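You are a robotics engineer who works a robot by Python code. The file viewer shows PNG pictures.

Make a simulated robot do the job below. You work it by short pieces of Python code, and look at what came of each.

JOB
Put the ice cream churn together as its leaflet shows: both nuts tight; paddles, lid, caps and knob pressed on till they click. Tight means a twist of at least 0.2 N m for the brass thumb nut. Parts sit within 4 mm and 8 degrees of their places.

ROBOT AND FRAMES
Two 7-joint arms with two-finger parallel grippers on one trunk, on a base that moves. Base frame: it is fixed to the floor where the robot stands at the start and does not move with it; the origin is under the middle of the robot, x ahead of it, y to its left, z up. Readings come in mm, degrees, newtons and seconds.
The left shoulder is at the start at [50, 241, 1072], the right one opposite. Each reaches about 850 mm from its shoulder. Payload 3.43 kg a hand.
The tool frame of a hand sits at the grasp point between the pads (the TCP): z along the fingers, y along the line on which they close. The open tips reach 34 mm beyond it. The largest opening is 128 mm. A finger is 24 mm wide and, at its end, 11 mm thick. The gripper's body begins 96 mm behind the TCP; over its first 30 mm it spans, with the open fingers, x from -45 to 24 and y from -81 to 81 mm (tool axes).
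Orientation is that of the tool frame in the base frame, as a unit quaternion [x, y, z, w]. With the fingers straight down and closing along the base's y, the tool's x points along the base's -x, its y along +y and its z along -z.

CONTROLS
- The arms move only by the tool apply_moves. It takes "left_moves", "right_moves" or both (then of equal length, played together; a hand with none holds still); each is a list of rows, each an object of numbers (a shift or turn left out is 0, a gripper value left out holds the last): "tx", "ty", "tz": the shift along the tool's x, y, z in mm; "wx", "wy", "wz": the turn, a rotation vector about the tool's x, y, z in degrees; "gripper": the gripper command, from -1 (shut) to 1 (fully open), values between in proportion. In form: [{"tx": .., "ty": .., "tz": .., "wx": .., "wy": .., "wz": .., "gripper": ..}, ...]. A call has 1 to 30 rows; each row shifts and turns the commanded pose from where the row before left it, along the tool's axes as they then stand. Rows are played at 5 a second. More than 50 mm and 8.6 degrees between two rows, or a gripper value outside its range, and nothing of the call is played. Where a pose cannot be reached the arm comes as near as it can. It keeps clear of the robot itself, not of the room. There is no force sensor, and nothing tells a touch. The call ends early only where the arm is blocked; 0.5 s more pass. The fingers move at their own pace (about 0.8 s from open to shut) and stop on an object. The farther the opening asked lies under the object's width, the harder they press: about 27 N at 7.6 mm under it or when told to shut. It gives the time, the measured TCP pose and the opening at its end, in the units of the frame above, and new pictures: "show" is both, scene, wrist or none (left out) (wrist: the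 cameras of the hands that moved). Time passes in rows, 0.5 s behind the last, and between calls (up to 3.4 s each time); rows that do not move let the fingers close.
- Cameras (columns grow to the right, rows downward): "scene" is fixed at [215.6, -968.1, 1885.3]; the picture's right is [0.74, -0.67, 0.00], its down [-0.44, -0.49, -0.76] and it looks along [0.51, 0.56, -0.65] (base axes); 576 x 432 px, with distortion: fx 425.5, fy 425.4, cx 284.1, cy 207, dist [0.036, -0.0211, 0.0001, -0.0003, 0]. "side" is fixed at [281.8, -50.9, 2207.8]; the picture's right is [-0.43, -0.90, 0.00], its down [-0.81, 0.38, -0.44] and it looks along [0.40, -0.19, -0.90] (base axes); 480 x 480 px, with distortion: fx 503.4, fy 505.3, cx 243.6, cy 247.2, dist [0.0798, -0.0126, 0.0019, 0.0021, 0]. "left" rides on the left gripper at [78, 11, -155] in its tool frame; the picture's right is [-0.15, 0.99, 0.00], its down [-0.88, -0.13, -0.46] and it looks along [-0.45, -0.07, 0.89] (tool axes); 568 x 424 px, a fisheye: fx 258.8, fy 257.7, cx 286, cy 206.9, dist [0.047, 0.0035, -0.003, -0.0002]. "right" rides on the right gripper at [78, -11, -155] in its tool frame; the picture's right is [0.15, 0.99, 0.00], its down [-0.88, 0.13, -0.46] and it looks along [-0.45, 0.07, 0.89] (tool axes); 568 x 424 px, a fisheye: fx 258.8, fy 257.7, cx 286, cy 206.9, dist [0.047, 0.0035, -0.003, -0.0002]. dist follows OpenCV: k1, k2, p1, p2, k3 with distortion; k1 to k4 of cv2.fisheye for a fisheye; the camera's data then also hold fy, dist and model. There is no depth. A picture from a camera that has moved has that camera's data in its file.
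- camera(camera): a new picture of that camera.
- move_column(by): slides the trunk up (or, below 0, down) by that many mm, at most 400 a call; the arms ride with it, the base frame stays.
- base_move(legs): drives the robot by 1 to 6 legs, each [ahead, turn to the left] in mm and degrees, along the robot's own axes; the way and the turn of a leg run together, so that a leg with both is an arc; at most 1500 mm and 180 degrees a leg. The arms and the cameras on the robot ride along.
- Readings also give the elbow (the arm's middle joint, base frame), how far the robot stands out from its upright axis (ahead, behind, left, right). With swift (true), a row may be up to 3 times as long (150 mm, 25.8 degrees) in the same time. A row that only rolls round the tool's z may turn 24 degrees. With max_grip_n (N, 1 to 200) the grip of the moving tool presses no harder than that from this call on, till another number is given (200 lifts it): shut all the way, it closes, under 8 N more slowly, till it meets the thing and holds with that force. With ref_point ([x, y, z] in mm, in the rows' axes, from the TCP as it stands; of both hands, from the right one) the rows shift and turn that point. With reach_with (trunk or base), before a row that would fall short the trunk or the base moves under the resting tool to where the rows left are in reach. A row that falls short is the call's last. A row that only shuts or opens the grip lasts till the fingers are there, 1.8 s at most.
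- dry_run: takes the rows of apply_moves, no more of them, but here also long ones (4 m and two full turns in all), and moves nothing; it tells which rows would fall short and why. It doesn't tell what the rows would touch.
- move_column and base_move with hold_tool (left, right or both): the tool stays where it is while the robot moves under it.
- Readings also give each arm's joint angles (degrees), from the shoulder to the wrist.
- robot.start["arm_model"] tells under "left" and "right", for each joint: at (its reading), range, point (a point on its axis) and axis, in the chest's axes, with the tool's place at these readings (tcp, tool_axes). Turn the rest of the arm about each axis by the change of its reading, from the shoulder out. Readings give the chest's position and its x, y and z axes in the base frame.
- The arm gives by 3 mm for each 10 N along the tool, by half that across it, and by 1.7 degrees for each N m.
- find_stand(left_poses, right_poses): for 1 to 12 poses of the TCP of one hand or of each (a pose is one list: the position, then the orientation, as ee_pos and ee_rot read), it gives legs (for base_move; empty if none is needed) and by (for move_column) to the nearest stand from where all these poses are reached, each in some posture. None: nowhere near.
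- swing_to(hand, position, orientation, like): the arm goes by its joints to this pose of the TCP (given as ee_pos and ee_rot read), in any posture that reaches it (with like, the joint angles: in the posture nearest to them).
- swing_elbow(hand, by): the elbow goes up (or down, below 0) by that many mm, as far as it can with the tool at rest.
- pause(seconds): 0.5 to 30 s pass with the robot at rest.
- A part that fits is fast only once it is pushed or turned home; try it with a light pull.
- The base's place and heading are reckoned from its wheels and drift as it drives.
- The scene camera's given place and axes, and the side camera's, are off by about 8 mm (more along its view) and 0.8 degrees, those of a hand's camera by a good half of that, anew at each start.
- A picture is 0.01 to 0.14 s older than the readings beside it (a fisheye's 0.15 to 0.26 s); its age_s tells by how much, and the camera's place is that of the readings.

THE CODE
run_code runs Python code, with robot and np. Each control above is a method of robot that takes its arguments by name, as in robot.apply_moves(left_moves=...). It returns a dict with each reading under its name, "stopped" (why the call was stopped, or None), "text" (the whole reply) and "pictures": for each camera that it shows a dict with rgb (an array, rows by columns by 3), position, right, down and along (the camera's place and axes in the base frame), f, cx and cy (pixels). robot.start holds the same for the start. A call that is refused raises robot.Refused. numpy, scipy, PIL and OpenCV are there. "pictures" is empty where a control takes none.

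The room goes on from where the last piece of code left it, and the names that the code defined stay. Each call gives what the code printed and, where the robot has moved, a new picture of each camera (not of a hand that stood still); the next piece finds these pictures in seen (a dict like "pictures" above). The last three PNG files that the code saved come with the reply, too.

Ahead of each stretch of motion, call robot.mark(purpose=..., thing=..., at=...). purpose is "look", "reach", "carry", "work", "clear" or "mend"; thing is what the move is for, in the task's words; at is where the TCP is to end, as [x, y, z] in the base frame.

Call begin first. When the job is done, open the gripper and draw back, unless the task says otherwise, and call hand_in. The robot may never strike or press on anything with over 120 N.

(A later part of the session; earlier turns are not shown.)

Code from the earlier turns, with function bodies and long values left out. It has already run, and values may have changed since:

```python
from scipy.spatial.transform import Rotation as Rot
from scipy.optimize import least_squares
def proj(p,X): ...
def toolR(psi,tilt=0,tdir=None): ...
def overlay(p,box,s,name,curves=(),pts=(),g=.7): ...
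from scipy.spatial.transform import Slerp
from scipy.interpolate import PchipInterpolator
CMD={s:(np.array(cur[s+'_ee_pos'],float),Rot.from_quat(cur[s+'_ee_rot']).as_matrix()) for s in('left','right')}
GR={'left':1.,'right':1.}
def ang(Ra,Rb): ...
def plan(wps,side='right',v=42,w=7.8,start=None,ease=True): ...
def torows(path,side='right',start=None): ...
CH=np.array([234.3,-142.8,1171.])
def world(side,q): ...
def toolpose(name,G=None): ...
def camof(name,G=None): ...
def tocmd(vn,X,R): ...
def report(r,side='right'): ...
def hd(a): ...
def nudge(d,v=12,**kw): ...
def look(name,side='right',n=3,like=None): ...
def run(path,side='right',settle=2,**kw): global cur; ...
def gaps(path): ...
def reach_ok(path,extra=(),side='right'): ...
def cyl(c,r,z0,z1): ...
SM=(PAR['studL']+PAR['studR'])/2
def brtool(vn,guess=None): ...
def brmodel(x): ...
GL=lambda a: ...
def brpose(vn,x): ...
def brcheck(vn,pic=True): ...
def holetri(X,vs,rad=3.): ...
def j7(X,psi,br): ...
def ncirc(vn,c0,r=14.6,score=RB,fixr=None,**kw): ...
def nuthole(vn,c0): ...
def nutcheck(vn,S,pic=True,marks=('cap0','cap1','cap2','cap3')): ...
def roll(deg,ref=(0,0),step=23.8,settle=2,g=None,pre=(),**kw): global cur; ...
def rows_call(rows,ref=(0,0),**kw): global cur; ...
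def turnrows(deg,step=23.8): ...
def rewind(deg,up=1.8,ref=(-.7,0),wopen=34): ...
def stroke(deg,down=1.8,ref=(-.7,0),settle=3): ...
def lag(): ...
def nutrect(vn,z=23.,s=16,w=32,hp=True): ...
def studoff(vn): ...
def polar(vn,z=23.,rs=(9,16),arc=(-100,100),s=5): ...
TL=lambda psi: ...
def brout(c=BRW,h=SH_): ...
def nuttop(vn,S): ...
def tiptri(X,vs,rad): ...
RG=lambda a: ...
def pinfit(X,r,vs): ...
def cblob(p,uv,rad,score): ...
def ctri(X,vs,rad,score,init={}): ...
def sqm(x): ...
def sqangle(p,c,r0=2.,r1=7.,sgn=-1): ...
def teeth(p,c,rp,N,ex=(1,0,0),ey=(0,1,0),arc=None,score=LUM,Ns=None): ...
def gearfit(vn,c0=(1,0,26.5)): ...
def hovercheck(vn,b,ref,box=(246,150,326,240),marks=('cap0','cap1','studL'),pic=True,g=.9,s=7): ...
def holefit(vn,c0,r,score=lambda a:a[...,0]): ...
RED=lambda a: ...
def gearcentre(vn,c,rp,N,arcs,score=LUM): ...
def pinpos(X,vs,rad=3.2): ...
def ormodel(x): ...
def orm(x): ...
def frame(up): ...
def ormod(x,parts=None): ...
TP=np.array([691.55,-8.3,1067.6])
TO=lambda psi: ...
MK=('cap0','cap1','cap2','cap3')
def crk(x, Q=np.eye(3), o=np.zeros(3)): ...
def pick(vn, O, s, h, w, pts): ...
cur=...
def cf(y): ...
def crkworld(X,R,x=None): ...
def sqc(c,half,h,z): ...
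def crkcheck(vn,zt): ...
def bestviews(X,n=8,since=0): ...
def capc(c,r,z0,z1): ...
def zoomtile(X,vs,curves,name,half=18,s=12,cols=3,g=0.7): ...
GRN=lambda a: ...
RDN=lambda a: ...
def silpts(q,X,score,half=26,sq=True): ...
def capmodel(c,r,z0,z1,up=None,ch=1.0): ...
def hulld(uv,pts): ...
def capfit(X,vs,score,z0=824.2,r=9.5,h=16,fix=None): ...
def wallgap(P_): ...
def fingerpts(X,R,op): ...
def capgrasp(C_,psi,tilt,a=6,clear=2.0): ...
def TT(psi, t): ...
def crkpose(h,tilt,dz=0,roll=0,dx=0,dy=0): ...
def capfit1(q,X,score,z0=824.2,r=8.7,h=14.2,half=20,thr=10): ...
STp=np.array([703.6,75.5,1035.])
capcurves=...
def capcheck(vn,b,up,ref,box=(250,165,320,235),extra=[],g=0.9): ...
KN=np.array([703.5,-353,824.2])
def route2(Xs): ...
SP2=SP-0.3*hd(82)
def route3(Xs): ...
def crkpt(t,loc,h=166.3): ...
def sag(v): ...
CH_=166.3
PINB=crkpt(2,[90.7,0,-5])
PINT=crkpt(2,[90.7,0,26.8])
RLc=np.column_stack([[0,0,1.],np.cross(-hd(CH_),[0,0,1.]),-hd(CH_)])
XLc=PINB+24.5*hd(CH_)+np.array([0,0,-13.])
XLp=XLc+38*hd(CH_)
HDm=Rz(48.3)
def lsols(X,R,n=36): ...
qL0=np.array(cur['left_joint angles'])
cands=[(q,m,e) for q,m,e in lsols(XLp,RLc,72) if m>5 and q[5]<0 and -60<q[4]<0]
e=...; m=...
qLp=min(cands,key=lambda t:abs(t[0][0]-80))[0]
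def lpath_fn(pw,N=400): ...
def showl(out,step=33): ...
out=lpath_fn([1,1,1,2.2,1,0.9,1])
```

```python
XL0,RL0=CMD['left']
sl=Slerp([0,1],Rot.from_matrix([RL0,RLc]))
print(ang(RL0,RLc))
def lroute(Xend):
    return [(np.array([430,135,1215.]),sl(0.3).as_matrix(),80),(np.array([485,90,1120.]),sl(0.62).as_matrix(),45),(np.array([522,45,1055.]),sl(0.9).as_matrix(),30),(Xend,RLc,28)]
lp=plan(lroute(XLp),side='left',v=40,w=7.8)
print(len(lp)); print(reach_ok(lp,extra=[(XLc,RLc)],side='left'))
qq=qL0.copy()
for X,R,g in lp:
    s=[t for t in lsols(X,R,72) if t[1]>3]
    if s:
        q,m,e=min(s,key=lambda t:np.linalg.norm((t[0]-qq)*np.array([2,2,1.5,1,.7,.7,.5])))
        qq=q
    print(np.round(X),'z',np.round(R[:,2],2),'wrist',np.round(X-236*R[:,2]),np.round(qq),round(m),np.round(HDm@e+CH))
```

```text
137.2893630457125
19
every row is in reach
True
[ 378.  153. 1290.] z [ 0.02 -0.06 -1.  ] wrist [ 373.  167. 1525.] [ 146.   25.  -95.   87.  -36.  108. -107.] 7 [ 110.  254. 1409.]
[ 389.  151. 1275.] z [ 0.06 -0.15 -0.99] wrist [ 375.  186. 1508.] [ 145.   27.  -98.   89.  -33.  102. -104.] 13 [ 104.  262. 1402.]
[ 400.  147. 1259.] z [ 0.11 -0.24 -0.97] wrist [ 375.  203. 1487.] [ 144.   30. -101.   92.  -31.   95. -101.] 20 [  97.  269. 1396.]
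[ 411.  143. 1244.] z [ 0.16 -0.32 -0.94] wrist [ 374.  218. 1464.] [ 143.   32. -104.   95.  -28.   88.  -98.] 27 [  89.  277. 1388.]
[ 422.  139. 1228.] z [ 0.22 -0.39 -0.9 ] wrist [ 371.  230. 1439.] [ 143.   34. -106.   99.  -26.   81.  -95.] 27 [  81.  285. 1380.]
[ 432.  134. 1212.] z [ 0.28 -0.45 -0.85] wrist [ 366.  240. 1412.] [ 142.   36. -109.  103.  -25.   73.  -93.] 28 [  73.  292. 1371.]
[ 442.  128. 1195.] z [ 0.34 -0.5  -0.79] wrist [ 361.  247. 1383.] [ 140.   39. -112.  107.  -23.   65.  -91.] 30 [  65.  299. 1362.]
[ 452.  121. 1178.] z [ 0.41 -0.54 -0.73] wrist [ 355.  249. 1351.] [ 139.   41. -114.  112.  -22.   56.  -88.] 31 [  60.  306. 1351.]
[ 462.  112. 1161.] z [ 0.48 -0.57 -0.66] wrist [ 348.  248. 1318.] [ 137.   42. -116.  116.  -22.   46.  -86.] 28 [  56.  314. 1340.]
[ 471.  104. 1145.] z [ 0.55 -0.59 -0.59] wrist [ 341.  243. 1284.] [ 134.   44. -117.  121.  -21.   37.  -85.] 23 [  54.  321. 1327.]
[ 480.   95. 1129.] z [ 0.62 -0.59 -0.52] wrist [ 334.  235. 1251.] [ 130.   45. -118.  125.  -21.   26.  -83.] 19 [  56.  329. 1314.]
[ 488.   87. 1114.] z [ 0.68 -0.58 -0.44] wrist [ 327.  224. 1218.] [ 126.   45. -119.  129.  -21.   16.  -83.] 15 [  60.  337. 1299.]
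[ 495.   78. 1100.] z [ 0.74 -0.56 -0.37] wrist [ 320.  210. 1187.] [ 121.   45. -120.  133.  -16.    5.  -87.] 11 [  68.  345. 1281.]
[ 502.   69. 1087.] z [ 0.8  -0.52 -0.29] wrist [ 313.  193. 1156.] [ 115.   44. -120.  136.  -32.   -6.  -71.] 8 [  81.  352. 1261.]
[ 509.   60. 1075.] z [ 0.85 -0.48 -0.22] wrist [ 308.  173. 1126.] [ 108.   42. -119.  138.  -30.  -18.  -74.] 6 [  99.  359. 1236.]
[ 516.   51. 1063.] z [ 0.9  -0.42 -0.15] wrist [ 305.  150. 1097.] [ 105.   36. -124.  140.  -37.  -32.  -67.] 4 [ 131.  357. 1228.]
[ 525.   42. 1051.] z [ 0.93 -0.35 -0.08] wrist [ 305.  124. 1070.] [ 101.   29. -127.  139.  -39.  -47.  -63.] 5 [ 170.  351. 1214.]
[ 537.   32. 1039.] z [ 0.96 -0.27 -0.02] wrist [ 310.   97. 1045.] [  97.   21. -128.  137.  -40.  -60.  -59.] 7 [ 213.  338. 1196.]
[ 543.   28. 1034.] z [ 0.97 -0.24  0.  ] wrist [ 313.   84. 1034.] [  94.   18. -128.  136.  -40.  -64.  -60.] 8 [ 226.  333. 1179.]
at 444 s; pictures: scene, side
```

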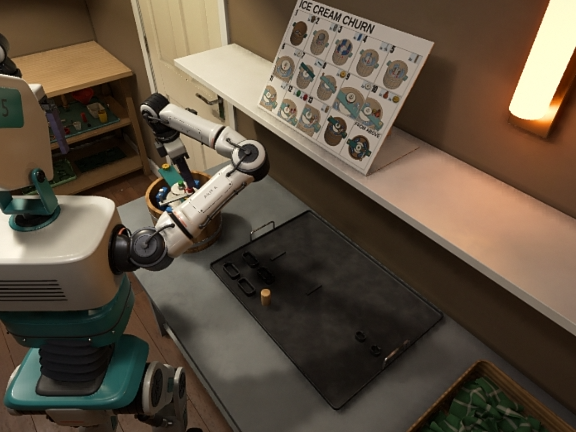

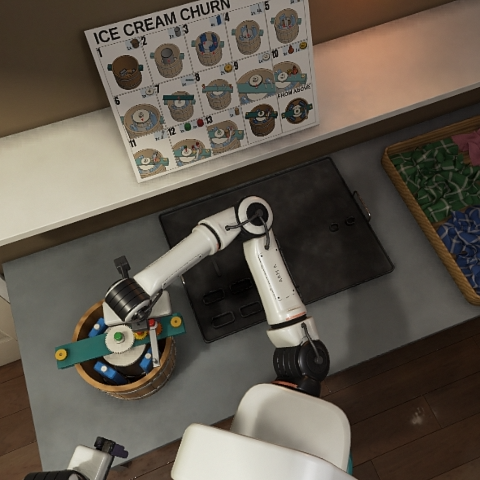

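```python
def resamp(path,start,N):
    P_=[(start[0],start[1],start[2])]+list(path)
    ts=np.linspace(0,1,len(P_)); tt=np.linspace(0,1,N+1)[1:]
    Xi=PchipInterpolator(ts,np.array([p_[0] for p_ in P_])); Ri=Slerp(ts,Rot.from_matrix([p_[1] for p_ in P_]))
    return [(Xi(t),Ri(t).as_matrix(),float(np.interp(t,ts,[p_[2] for p_ in P_]))) for t in tt]
def pair(pr,pl):
    N=max(len(pr),len(pl))
    if len(pr)<N: pr=resamp(pr,(*CMD['right'],GR['right']),N)
    if len(pl)<N: pl=resamp(pl,(*CMD['left'],GR['left']),N)
    return pr,pl
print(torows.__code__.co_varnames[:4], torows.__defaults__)
RKn=toolR(80,11,80)
XKn=np.array([KN[0],KN[1],824.2+33])-RKn@np.array([0,0,20.])
XKh=XKn+np.array([0,0,48.])
print(XKn, fingerpts(XKn,RKn,44)[:,2].min())
rp_=plan([(np.array([735,-60,1112.]),TT(0,11),34),(np.array([772,-190,1032.]),TT(25,11),40),(np.array([752,-310,965.]),TT(58,11),44),(XKh,RKn,44)],v=42)
print(len(rp_)); gaps(rp_); print(reach_ok(rp_,extra=[(XKn,RKn)]))
pr,pl=pair(rp_,lp)
rr_=torows(pr,'right'); ll_=torows(pl,'left')
print(robot.dry_run(left_moves=ll_,right_moves=rr_)['text'][:400])
print(rr_[0],ll_[0],ll_[-1])
```

```text
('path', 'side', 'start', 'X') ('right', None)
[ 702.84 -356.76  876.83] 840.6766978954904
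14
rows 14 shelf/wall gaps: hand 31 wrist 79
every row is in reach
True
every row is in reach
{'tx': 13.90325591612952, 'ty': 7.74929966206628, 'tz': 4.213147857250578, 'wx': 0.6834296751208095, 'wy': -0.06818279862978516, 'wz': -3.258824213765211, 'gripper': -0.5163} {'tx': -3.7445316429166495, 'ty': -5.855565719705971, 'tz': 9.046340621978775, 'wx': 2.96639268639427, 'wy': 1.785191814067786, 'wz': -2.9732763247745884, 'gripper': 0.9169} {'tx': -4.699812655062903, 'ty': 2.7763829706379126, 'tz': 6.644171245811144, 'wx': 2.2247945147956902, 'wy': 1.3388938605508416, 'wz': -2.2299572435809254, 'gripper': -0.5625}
at 444 s; pictures: scene, side
```

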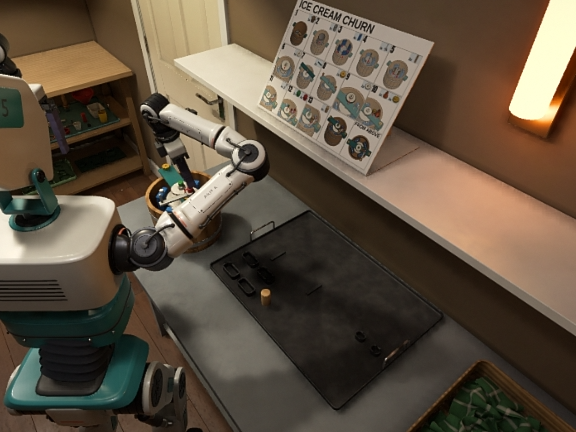

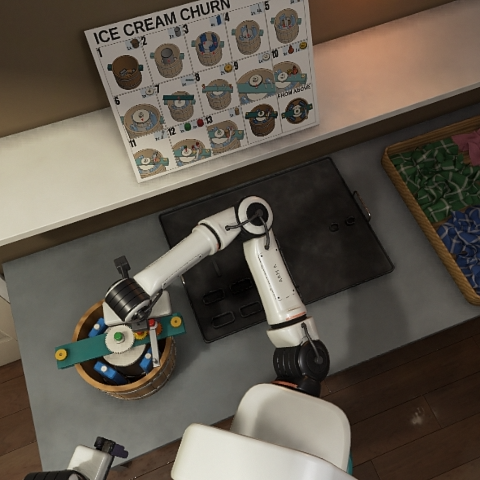

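```python
def run2(pr,pl,settle=2,**kw):
    rr_=torows(pr,'right'); ll_=torows(pl,'left')
    rr_+= [{'gripper':rr_[-1]['gripper']}]*settle; ll_+=[{'gripper':ll_[-1]['gripper']}]*settle
    r=robot.apply_moves(left_moves=ll_,right_moves=rr_,**kw)
    cur.update(r)
    if r['stopped']:
        print(r['text']); raise RuntimeError('stopped')
    for s,p_ in(('right',pr),('left',pl)):
        CMD[s]=(p_[-1][0].copy(),p_[-1][1].copy()); GR[s]=p_[-1][2]
    report(r,'right'); report(r,'left')
    return r
robot.mark(purpose='reach',thing='knob',at=[float(v) for v in XKn])
r=run2(pr,pl,settle=3)
look('r187'); look('l187',side='left')
p=camof('r187'); X,R=toolpose('r187'); print(X-XKh)
overlay(p,(230,130,350,250),7.5,'a.png',curves=capc(KN,14,824.2,871),g=0.8)
q=camof('l187'); X,R=toolpose('l187'); print(X-XLp)
overlay(q,(170,60,400,290),4.2,'b.png',curves=crkpose(166.3,2,0.3)+capc(TP,9,1056,1070)+capc(SP2,9,1024.4,1038.4)+capc(STp,9,1024.4,1038.4),g=0.8)
```

```text
t 448.7 stop None pos [ 702.1 -357.   921.4] err [-0.74 -0.24 -3.43] fkerr [-1.12 -0.02 -3.46] rerr [-0.08  0.02 -0.27] open 43.6 q [108.7, 143.1, -98.4, 132.7, -91.7, 94.0, -40.8] elbow [448.7, -566.4, 1094.2] chestz 1172.0
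t 448.7 stop None pos [ 541.    28.3 1033.6] err [-1.52  0.27 -0.9 ] fkerr [-1.2   0.03 -1.6 ] rerr [-0.22  0.19 -0.03] open 28.7 q [86.0, 22.9, -121.3, 136.2, -39.3, -59.3, -67.2] elbow [202.0, 342.3, 1140.4] chestz 1172.0
[-1.65 -0.07 -3.1 ]
[-1.54 -0.58 -1.77]
at 449 s; pictures: scene, right, left, side, a.png, b.png
```

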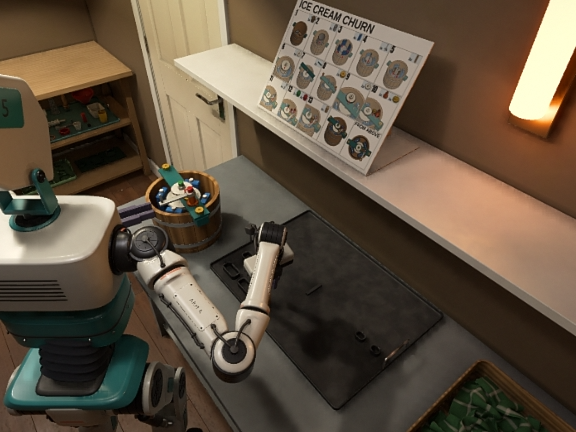

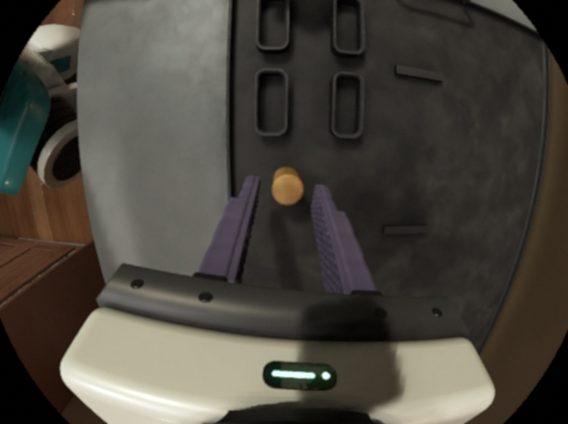

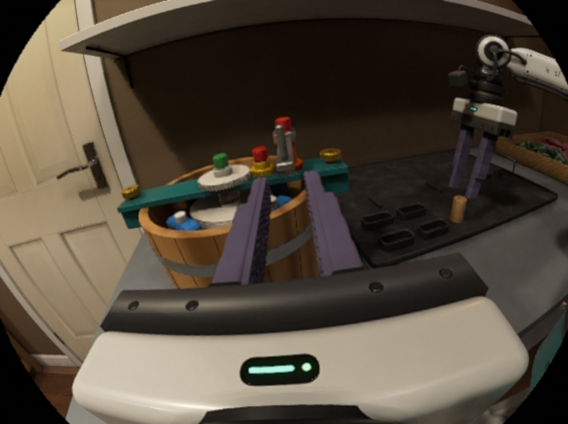

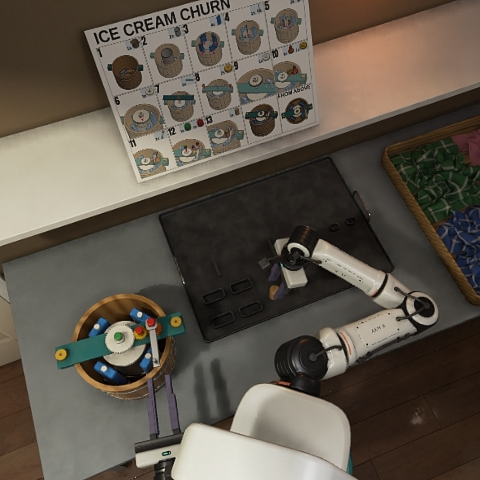

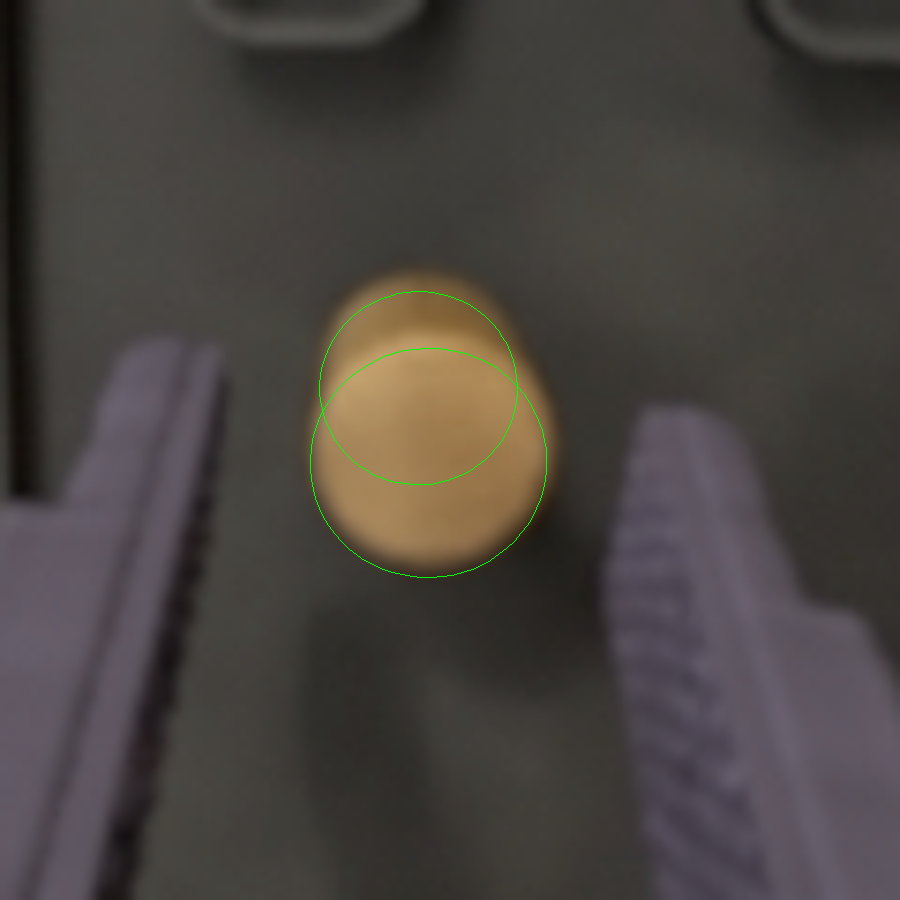

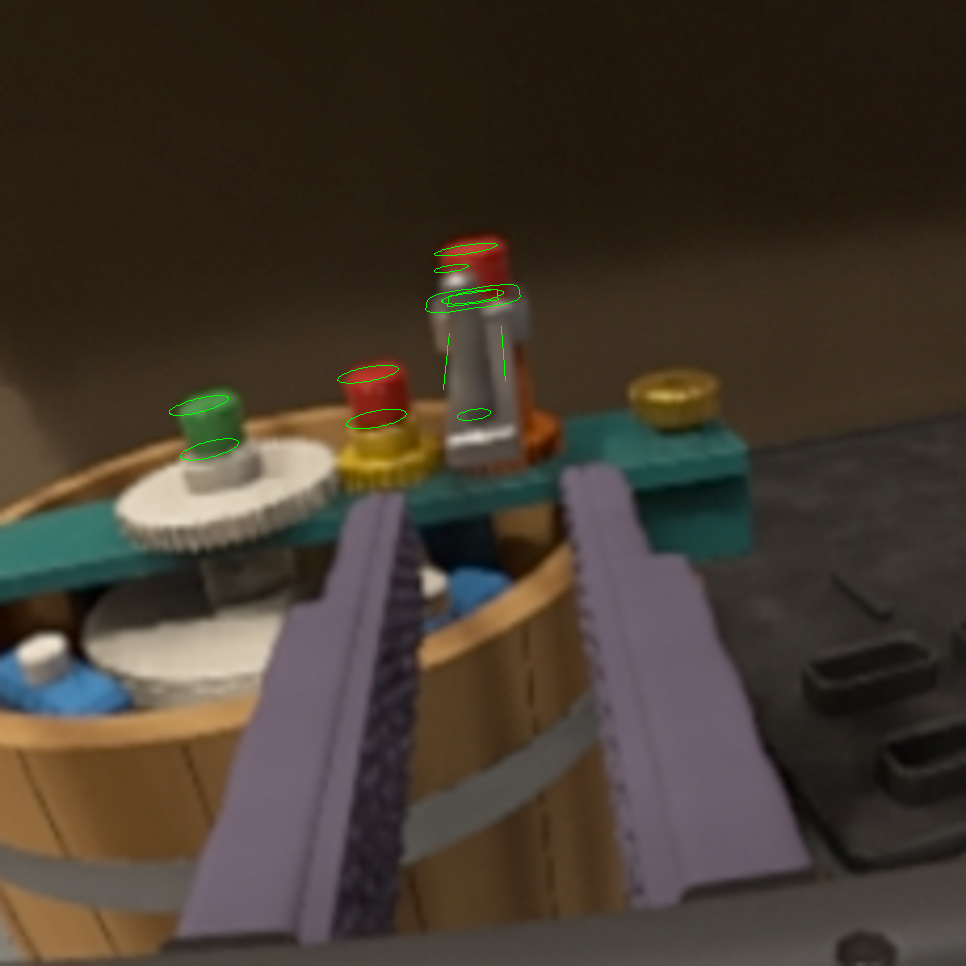

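```python
WOOD=lambda a:(a[...,0]-a[...,2])
def knobfit(vs,X):
    qs=[camof(v) for v in vs]; ps=[silpts(q,X,WOOD,half=36) for q in qs]
    def f(x):
        M=capmodel(x[:2],x[2],824.2,824.2+x[3],ch=1.2)
        return np.concatenate([hulld(proj(q,M),p_) for q,p_ in zip(qs,ps)]+[[(x[3]-46.5)*2]])
    s=least_squares(f,np.r_[X[:2],14,46.5],loss='soft_l1',f_scale=0.4); print(np.round(s.x,2),np.round(np.median(np.abs(s.fun)),2)); return s.x
xn=knobfit(['r187'],KN+np.array([0,0,25]))
KN=np.array([xn[0],xn[1],824.2])
XKn=np.array([KN[0],KN[1],824.2+33])-RKn@np.array([0,0,20.])
Xc,Rc=tocmd('r187',XKn,RKn)
Xc=XKn+(Xc-XKn)*np.array([0.7,0.7,0.8])
run(plan([(Xc,Rc,42)],v=17))
look('r188')
p=camof('r188'); X,R=toolpose('r188'); print(X-XKn)
xn2=knobfit(['r188'],KN+np.array([0,0,25])); xn3=knobfit(['r187','r188'],KN+np.array([0,0,25]))
print('knob bottom in tool',R.T@(np.array([xn2[0],xn2[1],824.2])-X))
overlay(p,(230,140,350,260),7.5,'a.png',curves=capc(xn2,xn2[2],824.2,824.2+xn2[3]),g=0.8)
```

```text
[ 704.05 -351.34   14.35   46.55] 0.2
t 450.0 stop None pos [ 700.1 -356.1  876.7] err [-4.44 -1.05 -2.61] fkerr [-2.67 -2.69 -5.82] rerr [-0.08  0.34  0.11] open 42.2 q [99.4, 142.0, -106.8, 130.9, -95.3, 78.7, -42.5] elbow [444.3, -573.6, 1132.7] chestz 1174.1
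[-2.2  -1.9  -1.66]
[ 704.16 -350.78   14.3    46.58] 0.14
[ 704.11 -351.02   14.31   46.54] 0.26
knob bottom in tool [-3.11  2.14 51.29]
at 450 s; pictures: scene, right, left, side, a.png
```

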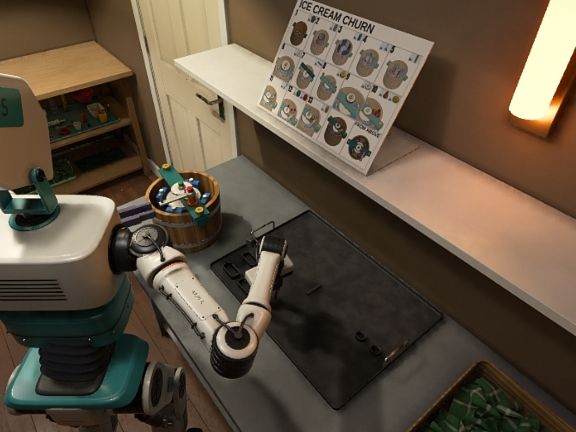

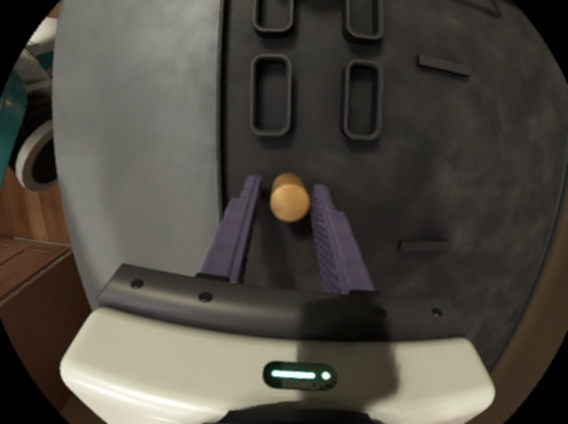

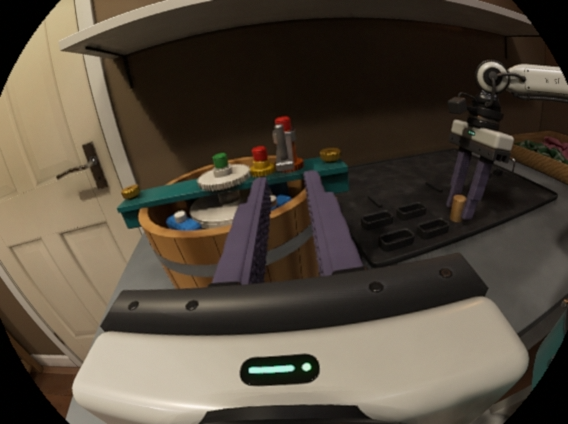

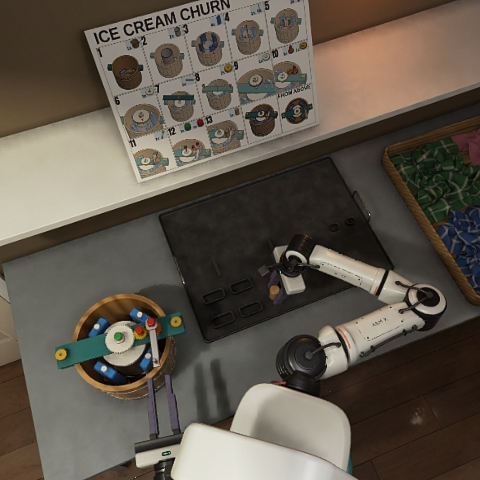

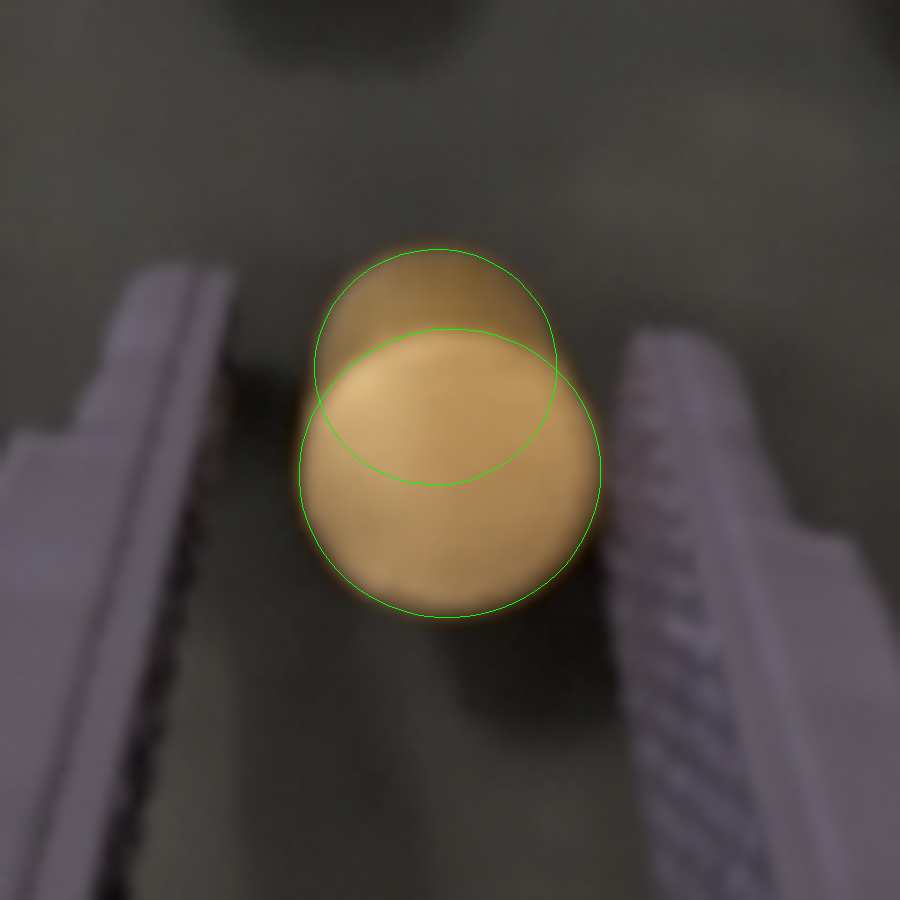

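```python
nudge(1.3*R[:,1]+0.8*hd(80),v=3,settle=1)
r=robot.apply_moves(right_moves=[{'gripper':-1}]); GR['right']=-1; report(r)
look('r189',n=5)
p=camof('r189'); X189,R189=toolpose('r189')
xn4=knobfit(['r189'],KN+np.array([0,0,25]))
nb_=R189.T@(np.array([xn4[0],xn4[1],824.2])-X189); nup=R189.T@np.array([0,0,1.]); print(nb_, R189.T@(np.array([xn2[0],xn2[1],824.2])-X189))
overlay(p,(250,160,330,240),11,'a.png',curves=capcurves(X189,R189,nb_,nup,r=14.3,h=46.5),g=0.8)
```

```text
t 450.5 stop None pos [ 702.8 -355.9  877.3] err [-3.16 -1.42 -2.01] fkerr [-2.83 -1.39 -5.86] rerr [-0.08  0.34  0.11] open 42.2 q [99.5, 141.5, -106.9, 130.8, -95.3, 78.7, -42.2] elbow [450.7, -572.0, 1131.5] chestz 1174.1
t 451.6 stop None pos [ 703.2 -357.6  875.6] err [-2.76 -3.12 -3.71] fkerr [-2.27 -1.84 -6.12] rerr [-0.08  0.34  0.11] open 26.9 q [99.4, 141.4, -106.9, 130.6, -95.2, 78.6, -42.3] elbow [450.1, -573.9, 1132.4] chestz 1174.1
[ 703.77 -351.24   13.98   47.22] 0.44
[-5.01  0.27 51.19] [-4.51  0.57 51.29]
at 452 s; pictures: scene, right, side, a.png
```

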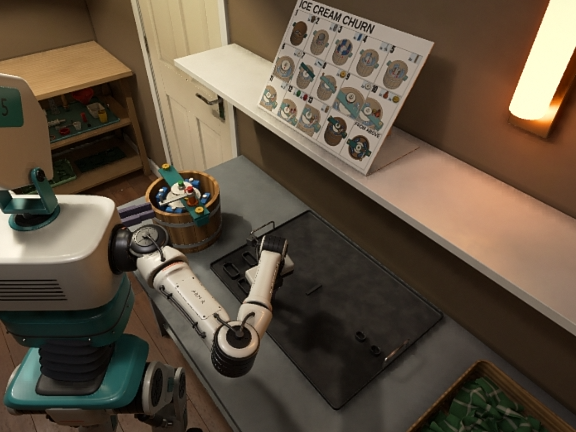

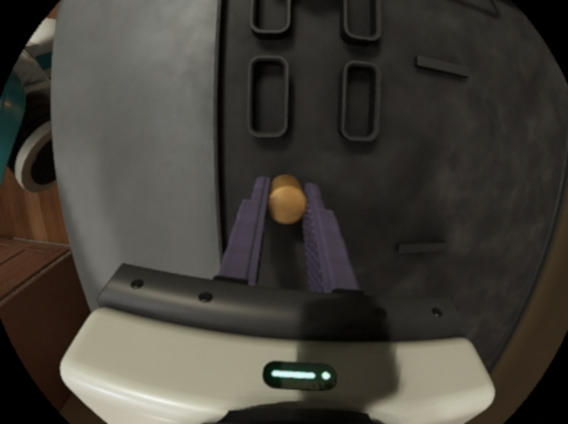

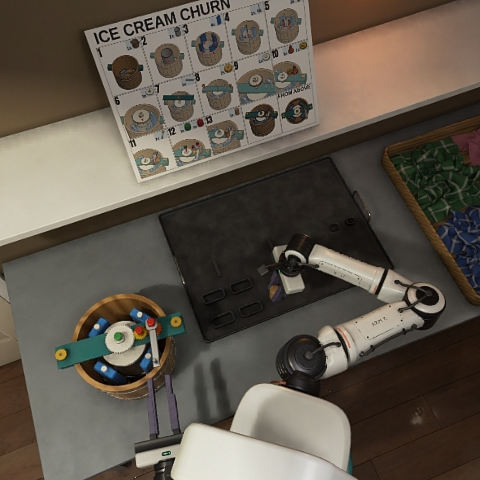

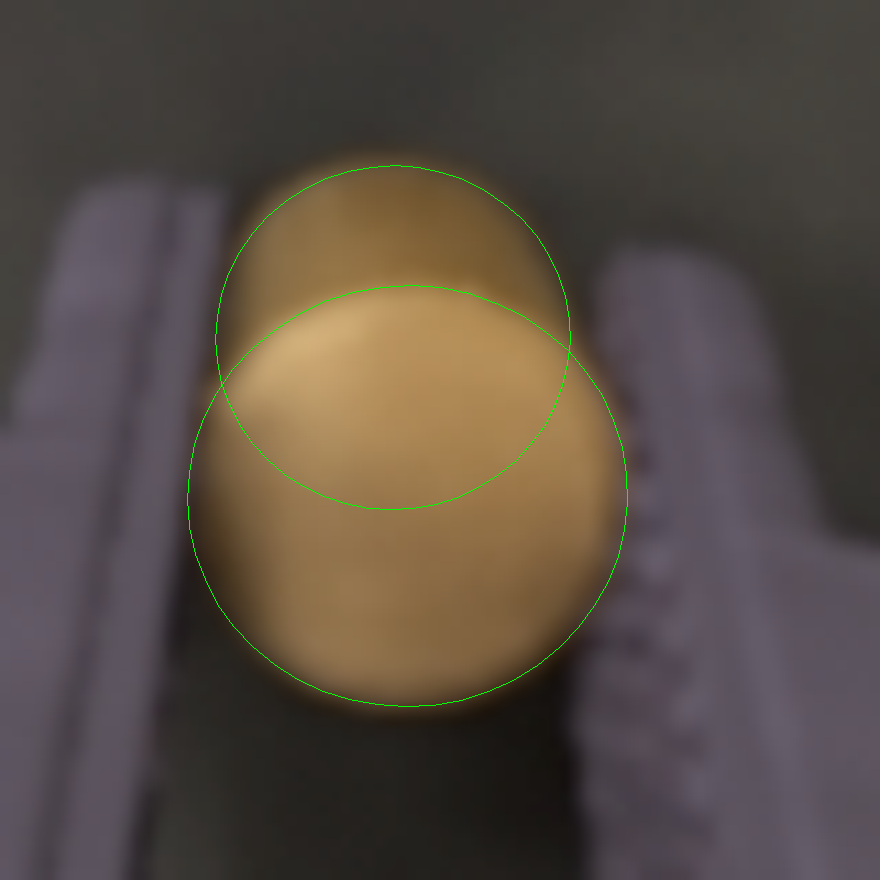

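```python
nb_=np.array([-4.85,0.1,51.2])
X0,R0=CMD['right']
RNt=R189.copy()
PIN0=crkpt(0,[90.7,0,26.8]); print(PIN0)
Xe=PIN0+np.array([0,0,15.])-19*hd(80)-RNt@nb_
wps=[(X0+np.array([2,2,32.]),R0),(np.array([738,-318,965.]),R0),(np.array([765,-215,1045.]),R0),(np.array([722,-105,1130.]),R0),(np.array([645,-35,1153.]),R0),(Xe,R0)]
path=plan(wps,v=44)
print(len(path),Xe); gaps(path); ok=reach_ok(path,extra=[(Xe+19*hd(80)+np.array([0,0,-20.]),R0),(Xe+19*hd(80)+np.array([0,0,-58.]),R0)])
for X,R,g in path:
    print(np.round(X),'knob',np.round(X+R@nb_),round(np.linalg.norm(X-236*R[:,2]-np.array([447,-268,1171]))),'d tall pin',round(np.linalg.norm((X+R@nb_-TP)[:2])))
```

```text
[ 603.43   13.18 1082.1 ]
14 [ 599.43  -10.44 1148.29]
rows 14 shelf/wall gaps: hand 44 wrist 49
every row is in reach
[ 707. -353.  904.] knob [ 708. -348.  853.] 286 d tall pin 340
[ 721. -340.  940.] knob [ 722. -335.  889.] 291 d tall pin 328
[ 739. -315.  968.] knob [ 740. -310.  917.] 300 d tall pin 306
[ 751. -285.  995.] knob [ 752. -280.  944.] 308 d tall pin 279
[ 761. -252. 1019.] knob [ 762. -247.  967.] 317 d tall pin 249
[ 765. -218. 1043.] knob [ 766. -213.  991.] 327 d tall pin 218
[ 761. -186. 1069.] knob [ 762. -181. 1018.] 335 d tall pin 187
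[ 750. -156. 1095.] knob [ 751. -151. 1044.] 341 d tall pin 154
[ 734. -125. 1119.] knob [ 735. -120. 1068.] 346 d tall pin 120
[ 713.  -93. 1135.] knob [ 714.  -88. 1084.] 350 d tall pin 83
[ 685.  -65. 1147.] knob [ 686.  -60. 1096.] 348 d tall pin 52
[ 652.  -40. 1153.] knob [ 653.  -35. 1102.] 344 d tall pin 47
[ 616.  -18. 1151.] knob [ 617.  -13. 1100.] 336 d tall pin 74
[ 599.  -10. 1148.] knob [ 600.   -6. 1097.] 332 d tall pin 91
at 452 s; pictures: scene, side
```

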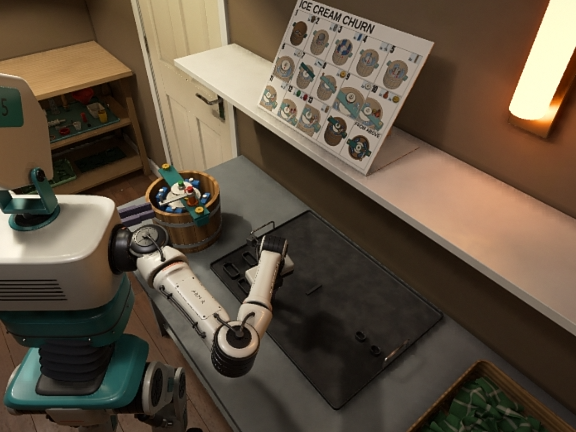

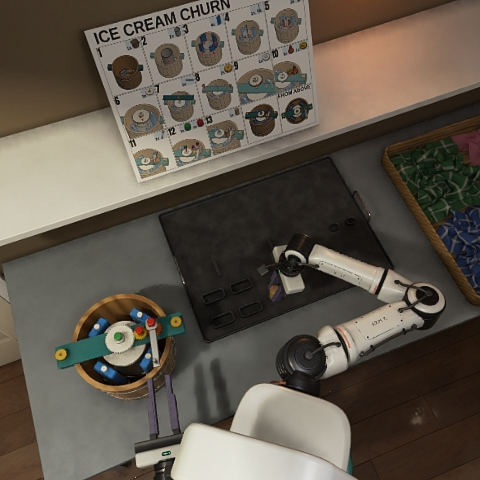

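```python
robot.mark(purpose='carry',thing='knob',at=[float(v) for v in PIN0-RNt@nb_])
run(path,settle=3)
d=hovercheck('r190',nb_,PINT,marks=MK,pic=False)
look('l190',side='left',n=5)
p=camof('r190'); X,R=toolpose('r190')
def lfingers(X,R,op,z0=-9):
    cs=[]
    for sy in(-1,1):
        cs.append(np.array([[12,sy*op/2,z0],[12,sy*op/2,34.5],[12,sy*(op/2+10.5),34.5],[12,sy*(op/2+10.5),z0]])@R.T+X)
    return cs
XL_,RL_=toolpose('l190')
overlay(p,(200,110,370,240),6,'a.png',curves=capcurves(X,R,nb_,nup,r=14.3,h=46.5)+crkpose(166.3,2,0.3)+lfingers(XL_,RL_,28.7),g=0.9)
q=camof('l190')
overlay(q,(220,50,360,200),6.5,'b.png',curves=crkpose(166.3,2,0.3)[2:]+capcurves(X,R,nb_,nup,r=14.3,h=46.5)+lfingers(XL_,RL_,28.7),g=0.8)
```

```text
t 455.1 stop None pos [ 597.5  -12.6 1147.1] err [-1.93 -2.16 -1.19] fkerr [-2.05 -2.53 -2.51] rerr [-0.09  0.2  -0.15] open 26.9 q [110.3, 52.0, -67.8, 123.0, -64.8, 105.6, 45.9] elbow [747.1, -279.5, 1251.5] chestz 1172.3
r190 fkz -2.5 offset [ -4.64 -21.87  16.7 ] rot err [-0.09  0.22 -0.05] n [-0.38 -0.57  0.56 -0.06 -0.04  0.02]
at 455 s; pictures: scene, right, side, a.png, b.png
```

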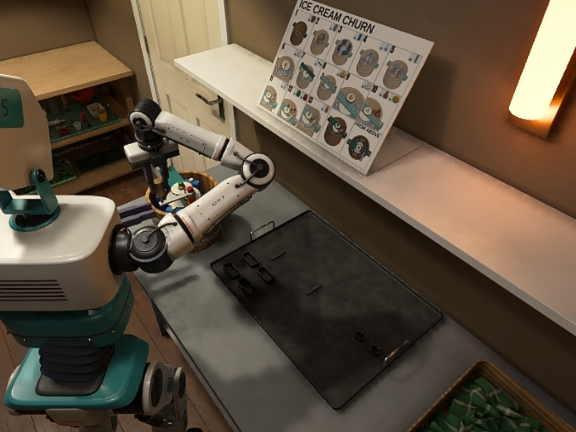

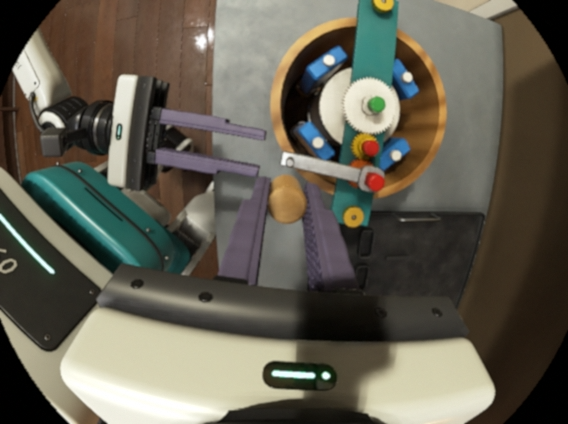

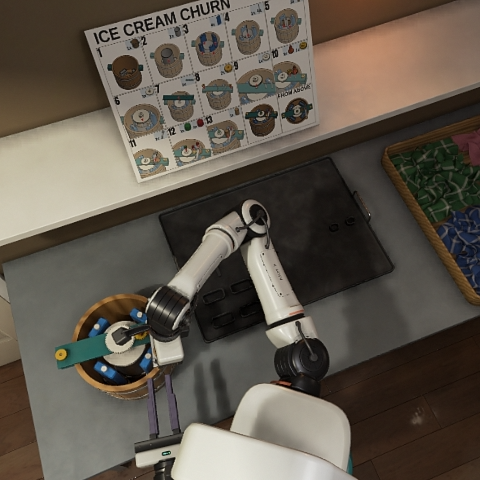

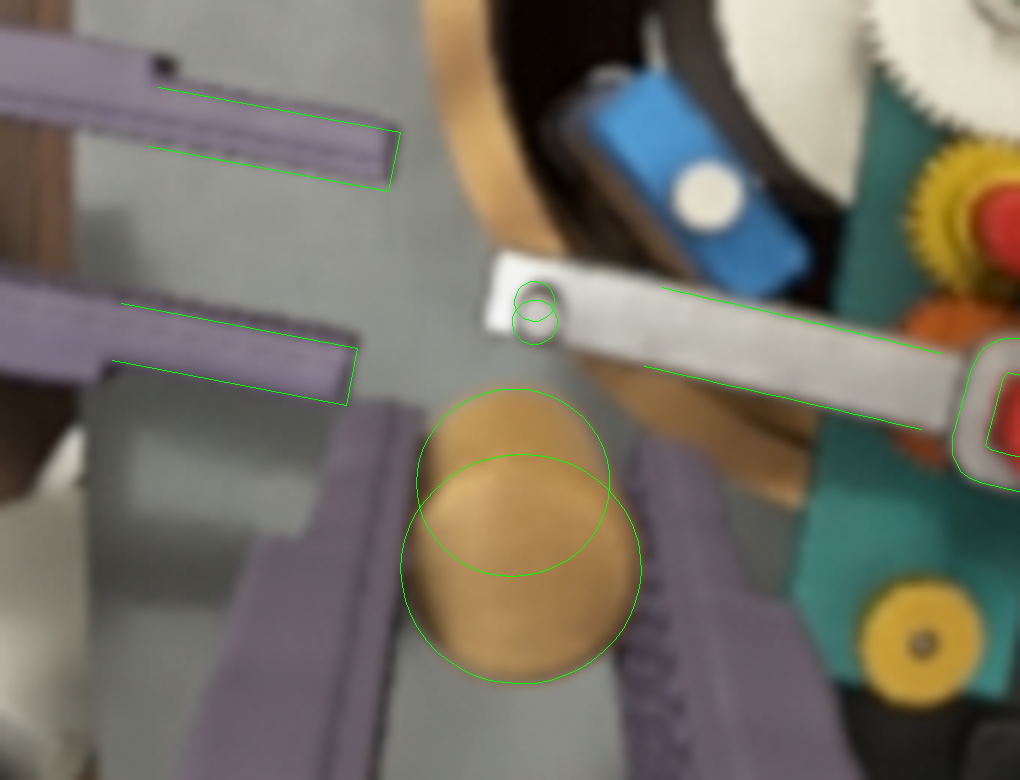

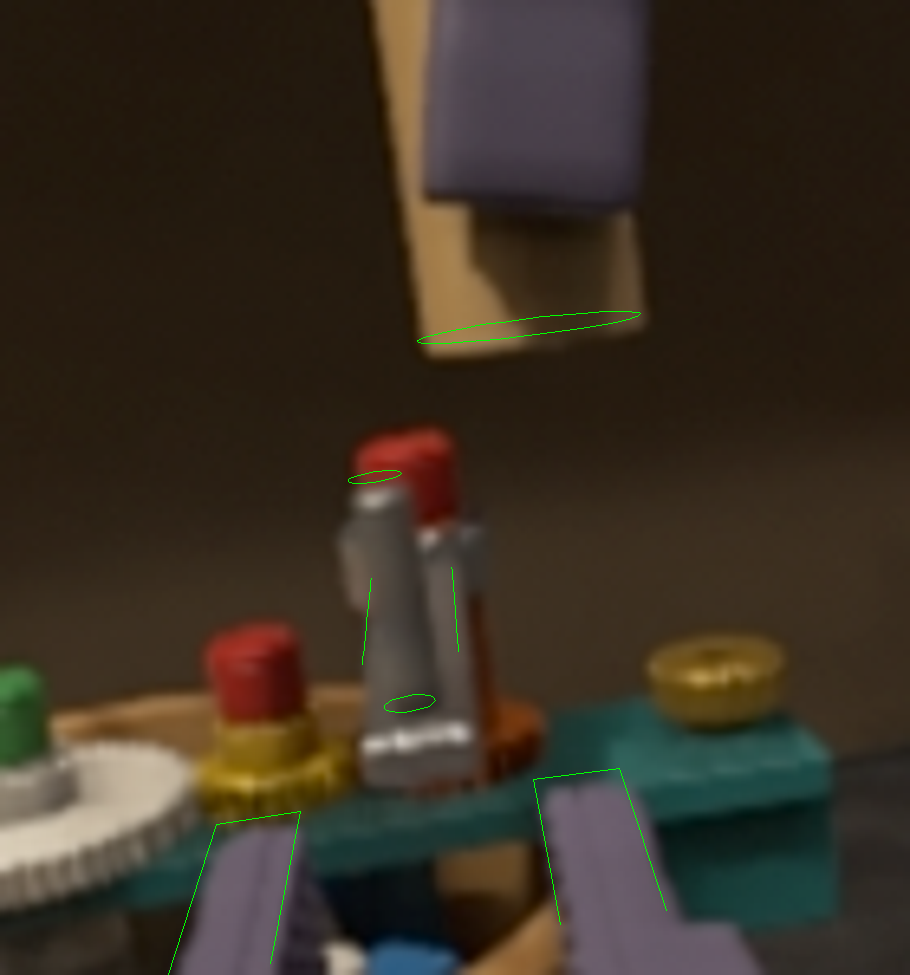

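```python
def armbox(t,h=166.3,L=98.7):
    return [np.array([crkpt(t,p_,h) for p_ in [[30,-7,-5],[L,-7,-5],[L,7,-5],[30,7,-5]]]),np.array([crkpt(t,p_,h) for p_ in [[L,-7,-5],[L,-7,-12],[L,7,-12],[L,7,-5]]])]
overlay(p,(270,140,310,180),22,'a.png',curves=armbox(2)+crkpose(166.3,2,0.3)[4:],g=1.0)
overlay(q,(250,110,330,200),11,'b.png',curves=armbox(2)+crkpose(166.3,2,0.3)[4:]+lfingers(XL_,RL_,28.7)+capc(TP,9,1056,1070)+capc(SP2,9,1024.4,1038.4),g=0.8)
print(q.keys(), np.array(q['position']), XL_, (np.array(q['position'])-XL_)@RL_)
```

```text
dict_keys(['position', 'right', 'down', 'along', 'f', 'cx', 'cy', 'fy', 'dist', 'model', 'age_s', 'rgb', 'cam']) [ 384.42   54.73 1112.55] [ 541.16   27.61 1032.24] [  79.88   11.05 -158.9 ]
at 455 s; pictures: a.png, b.png
```

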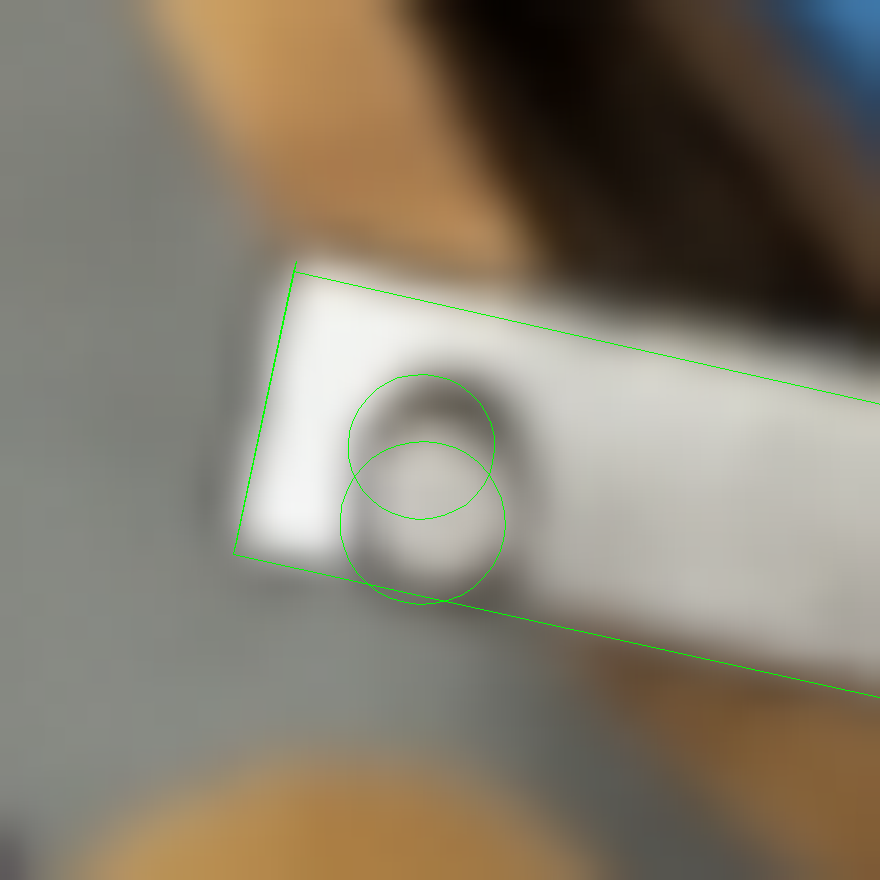

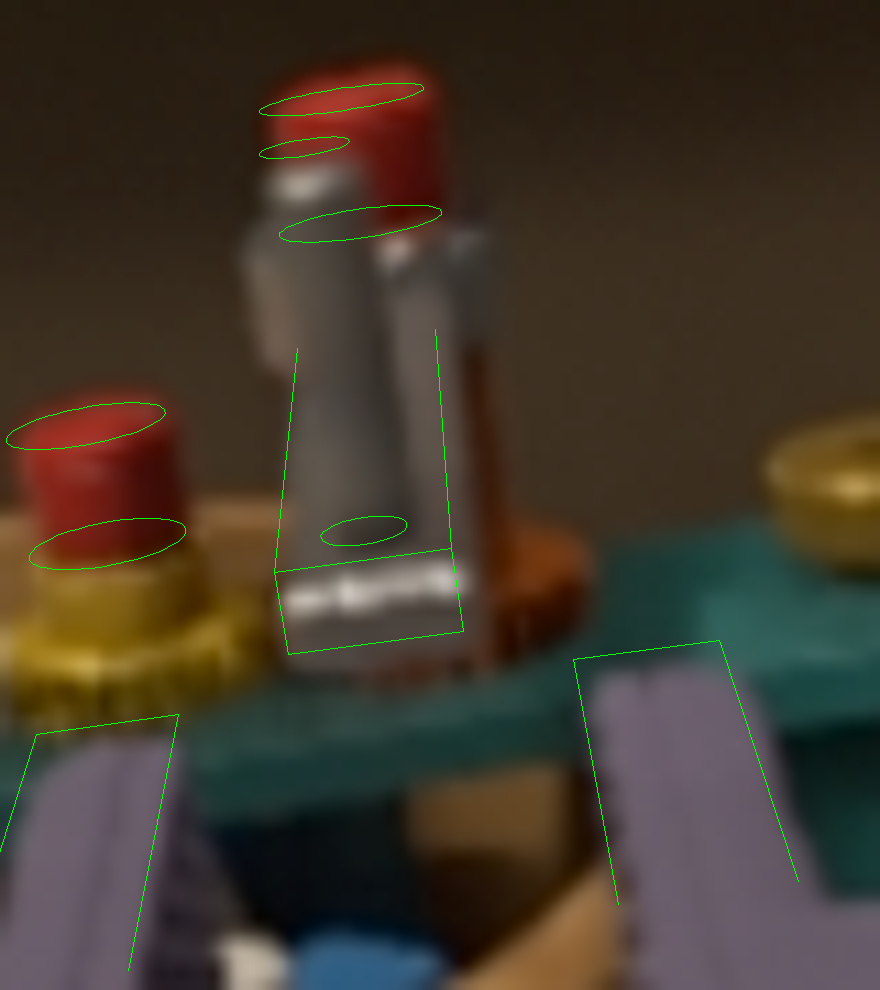

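```python
PINB=crkpt(2.3,[90.0,0,-5])+np.array([0.1,0.3,0])
tgt=PINB+24.0*hd(CH_)
dv=tgt-XL_; dv[2]=0.6
print(dv, dv@hd(CH_+90), Rot.from_matrix(RL_@RLc.T).as_rotvec(degrees=True))
XL0,RL0=CMD['left']
lp=plan([(XL0+dv,RL0)],side='left',v=12)
print(reach_ok(lp,side='left'))
robot.mark(purpose='reach',thing='crank (to steady it)',at=[float(v) for v in XL0+dv])
run(lp,side='left')
def both(n,op,t=2.3,h=166.3):
    d=hovercheck('r%d'%n,nb_,PIN0,marks=MK,pic=False)
    look('l%d'%n,side='left',n=5)
    p=camof('r%d'%n); X,R=toolpose('r%d'%n); XL_,RL_=toolpose('l%d'%n); q=camof('l%d'%n)
    print('left',XL_, 'right',X)
    return p,q,X,R,XL_,RL_
p,q,X,R,XL_,RL_=both(191,28.7)
overlay(p,(240,115,330,205),10,'a.png',curves=armbox(2.3)+lfingers(XL_,RL_,28.7),g=0.9)
overlay(q,(245,110,335,210),10,'b.png',curves=[],g=0.75)
```

```text
[39.52 -8.55  0.6 ] -1.0498500653862273 [-0.27  0.2   0.06]
every row is in reach
True
t 456.6 stop None pos [ 580.5   19.8 1033.1] err [-1.54  0.32 -2.  ] fkerr [-0.68  0.46 -2.7 ] rerr [-0.38  0.21  0.13] open 28.7 q [85.8, 17.3, -117.7, 129.0, -35.3, -56.9, -66.5] elbow [231.9, 327.3, 1140.8] chestz 1172.3
r191 fkz -2.5 offset [ -5.63 -21.64  13.85] rot err [-0.09  0.21 -0.04] n [-0.2  -0.64  0.56 -0.05 -0.04  0.02]
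left [ 581.34   19.55 1033.39] right [ 596.98  -13.31 1147.14]
at 457 s; pictures: scene, left, side, a.png, b.png
```

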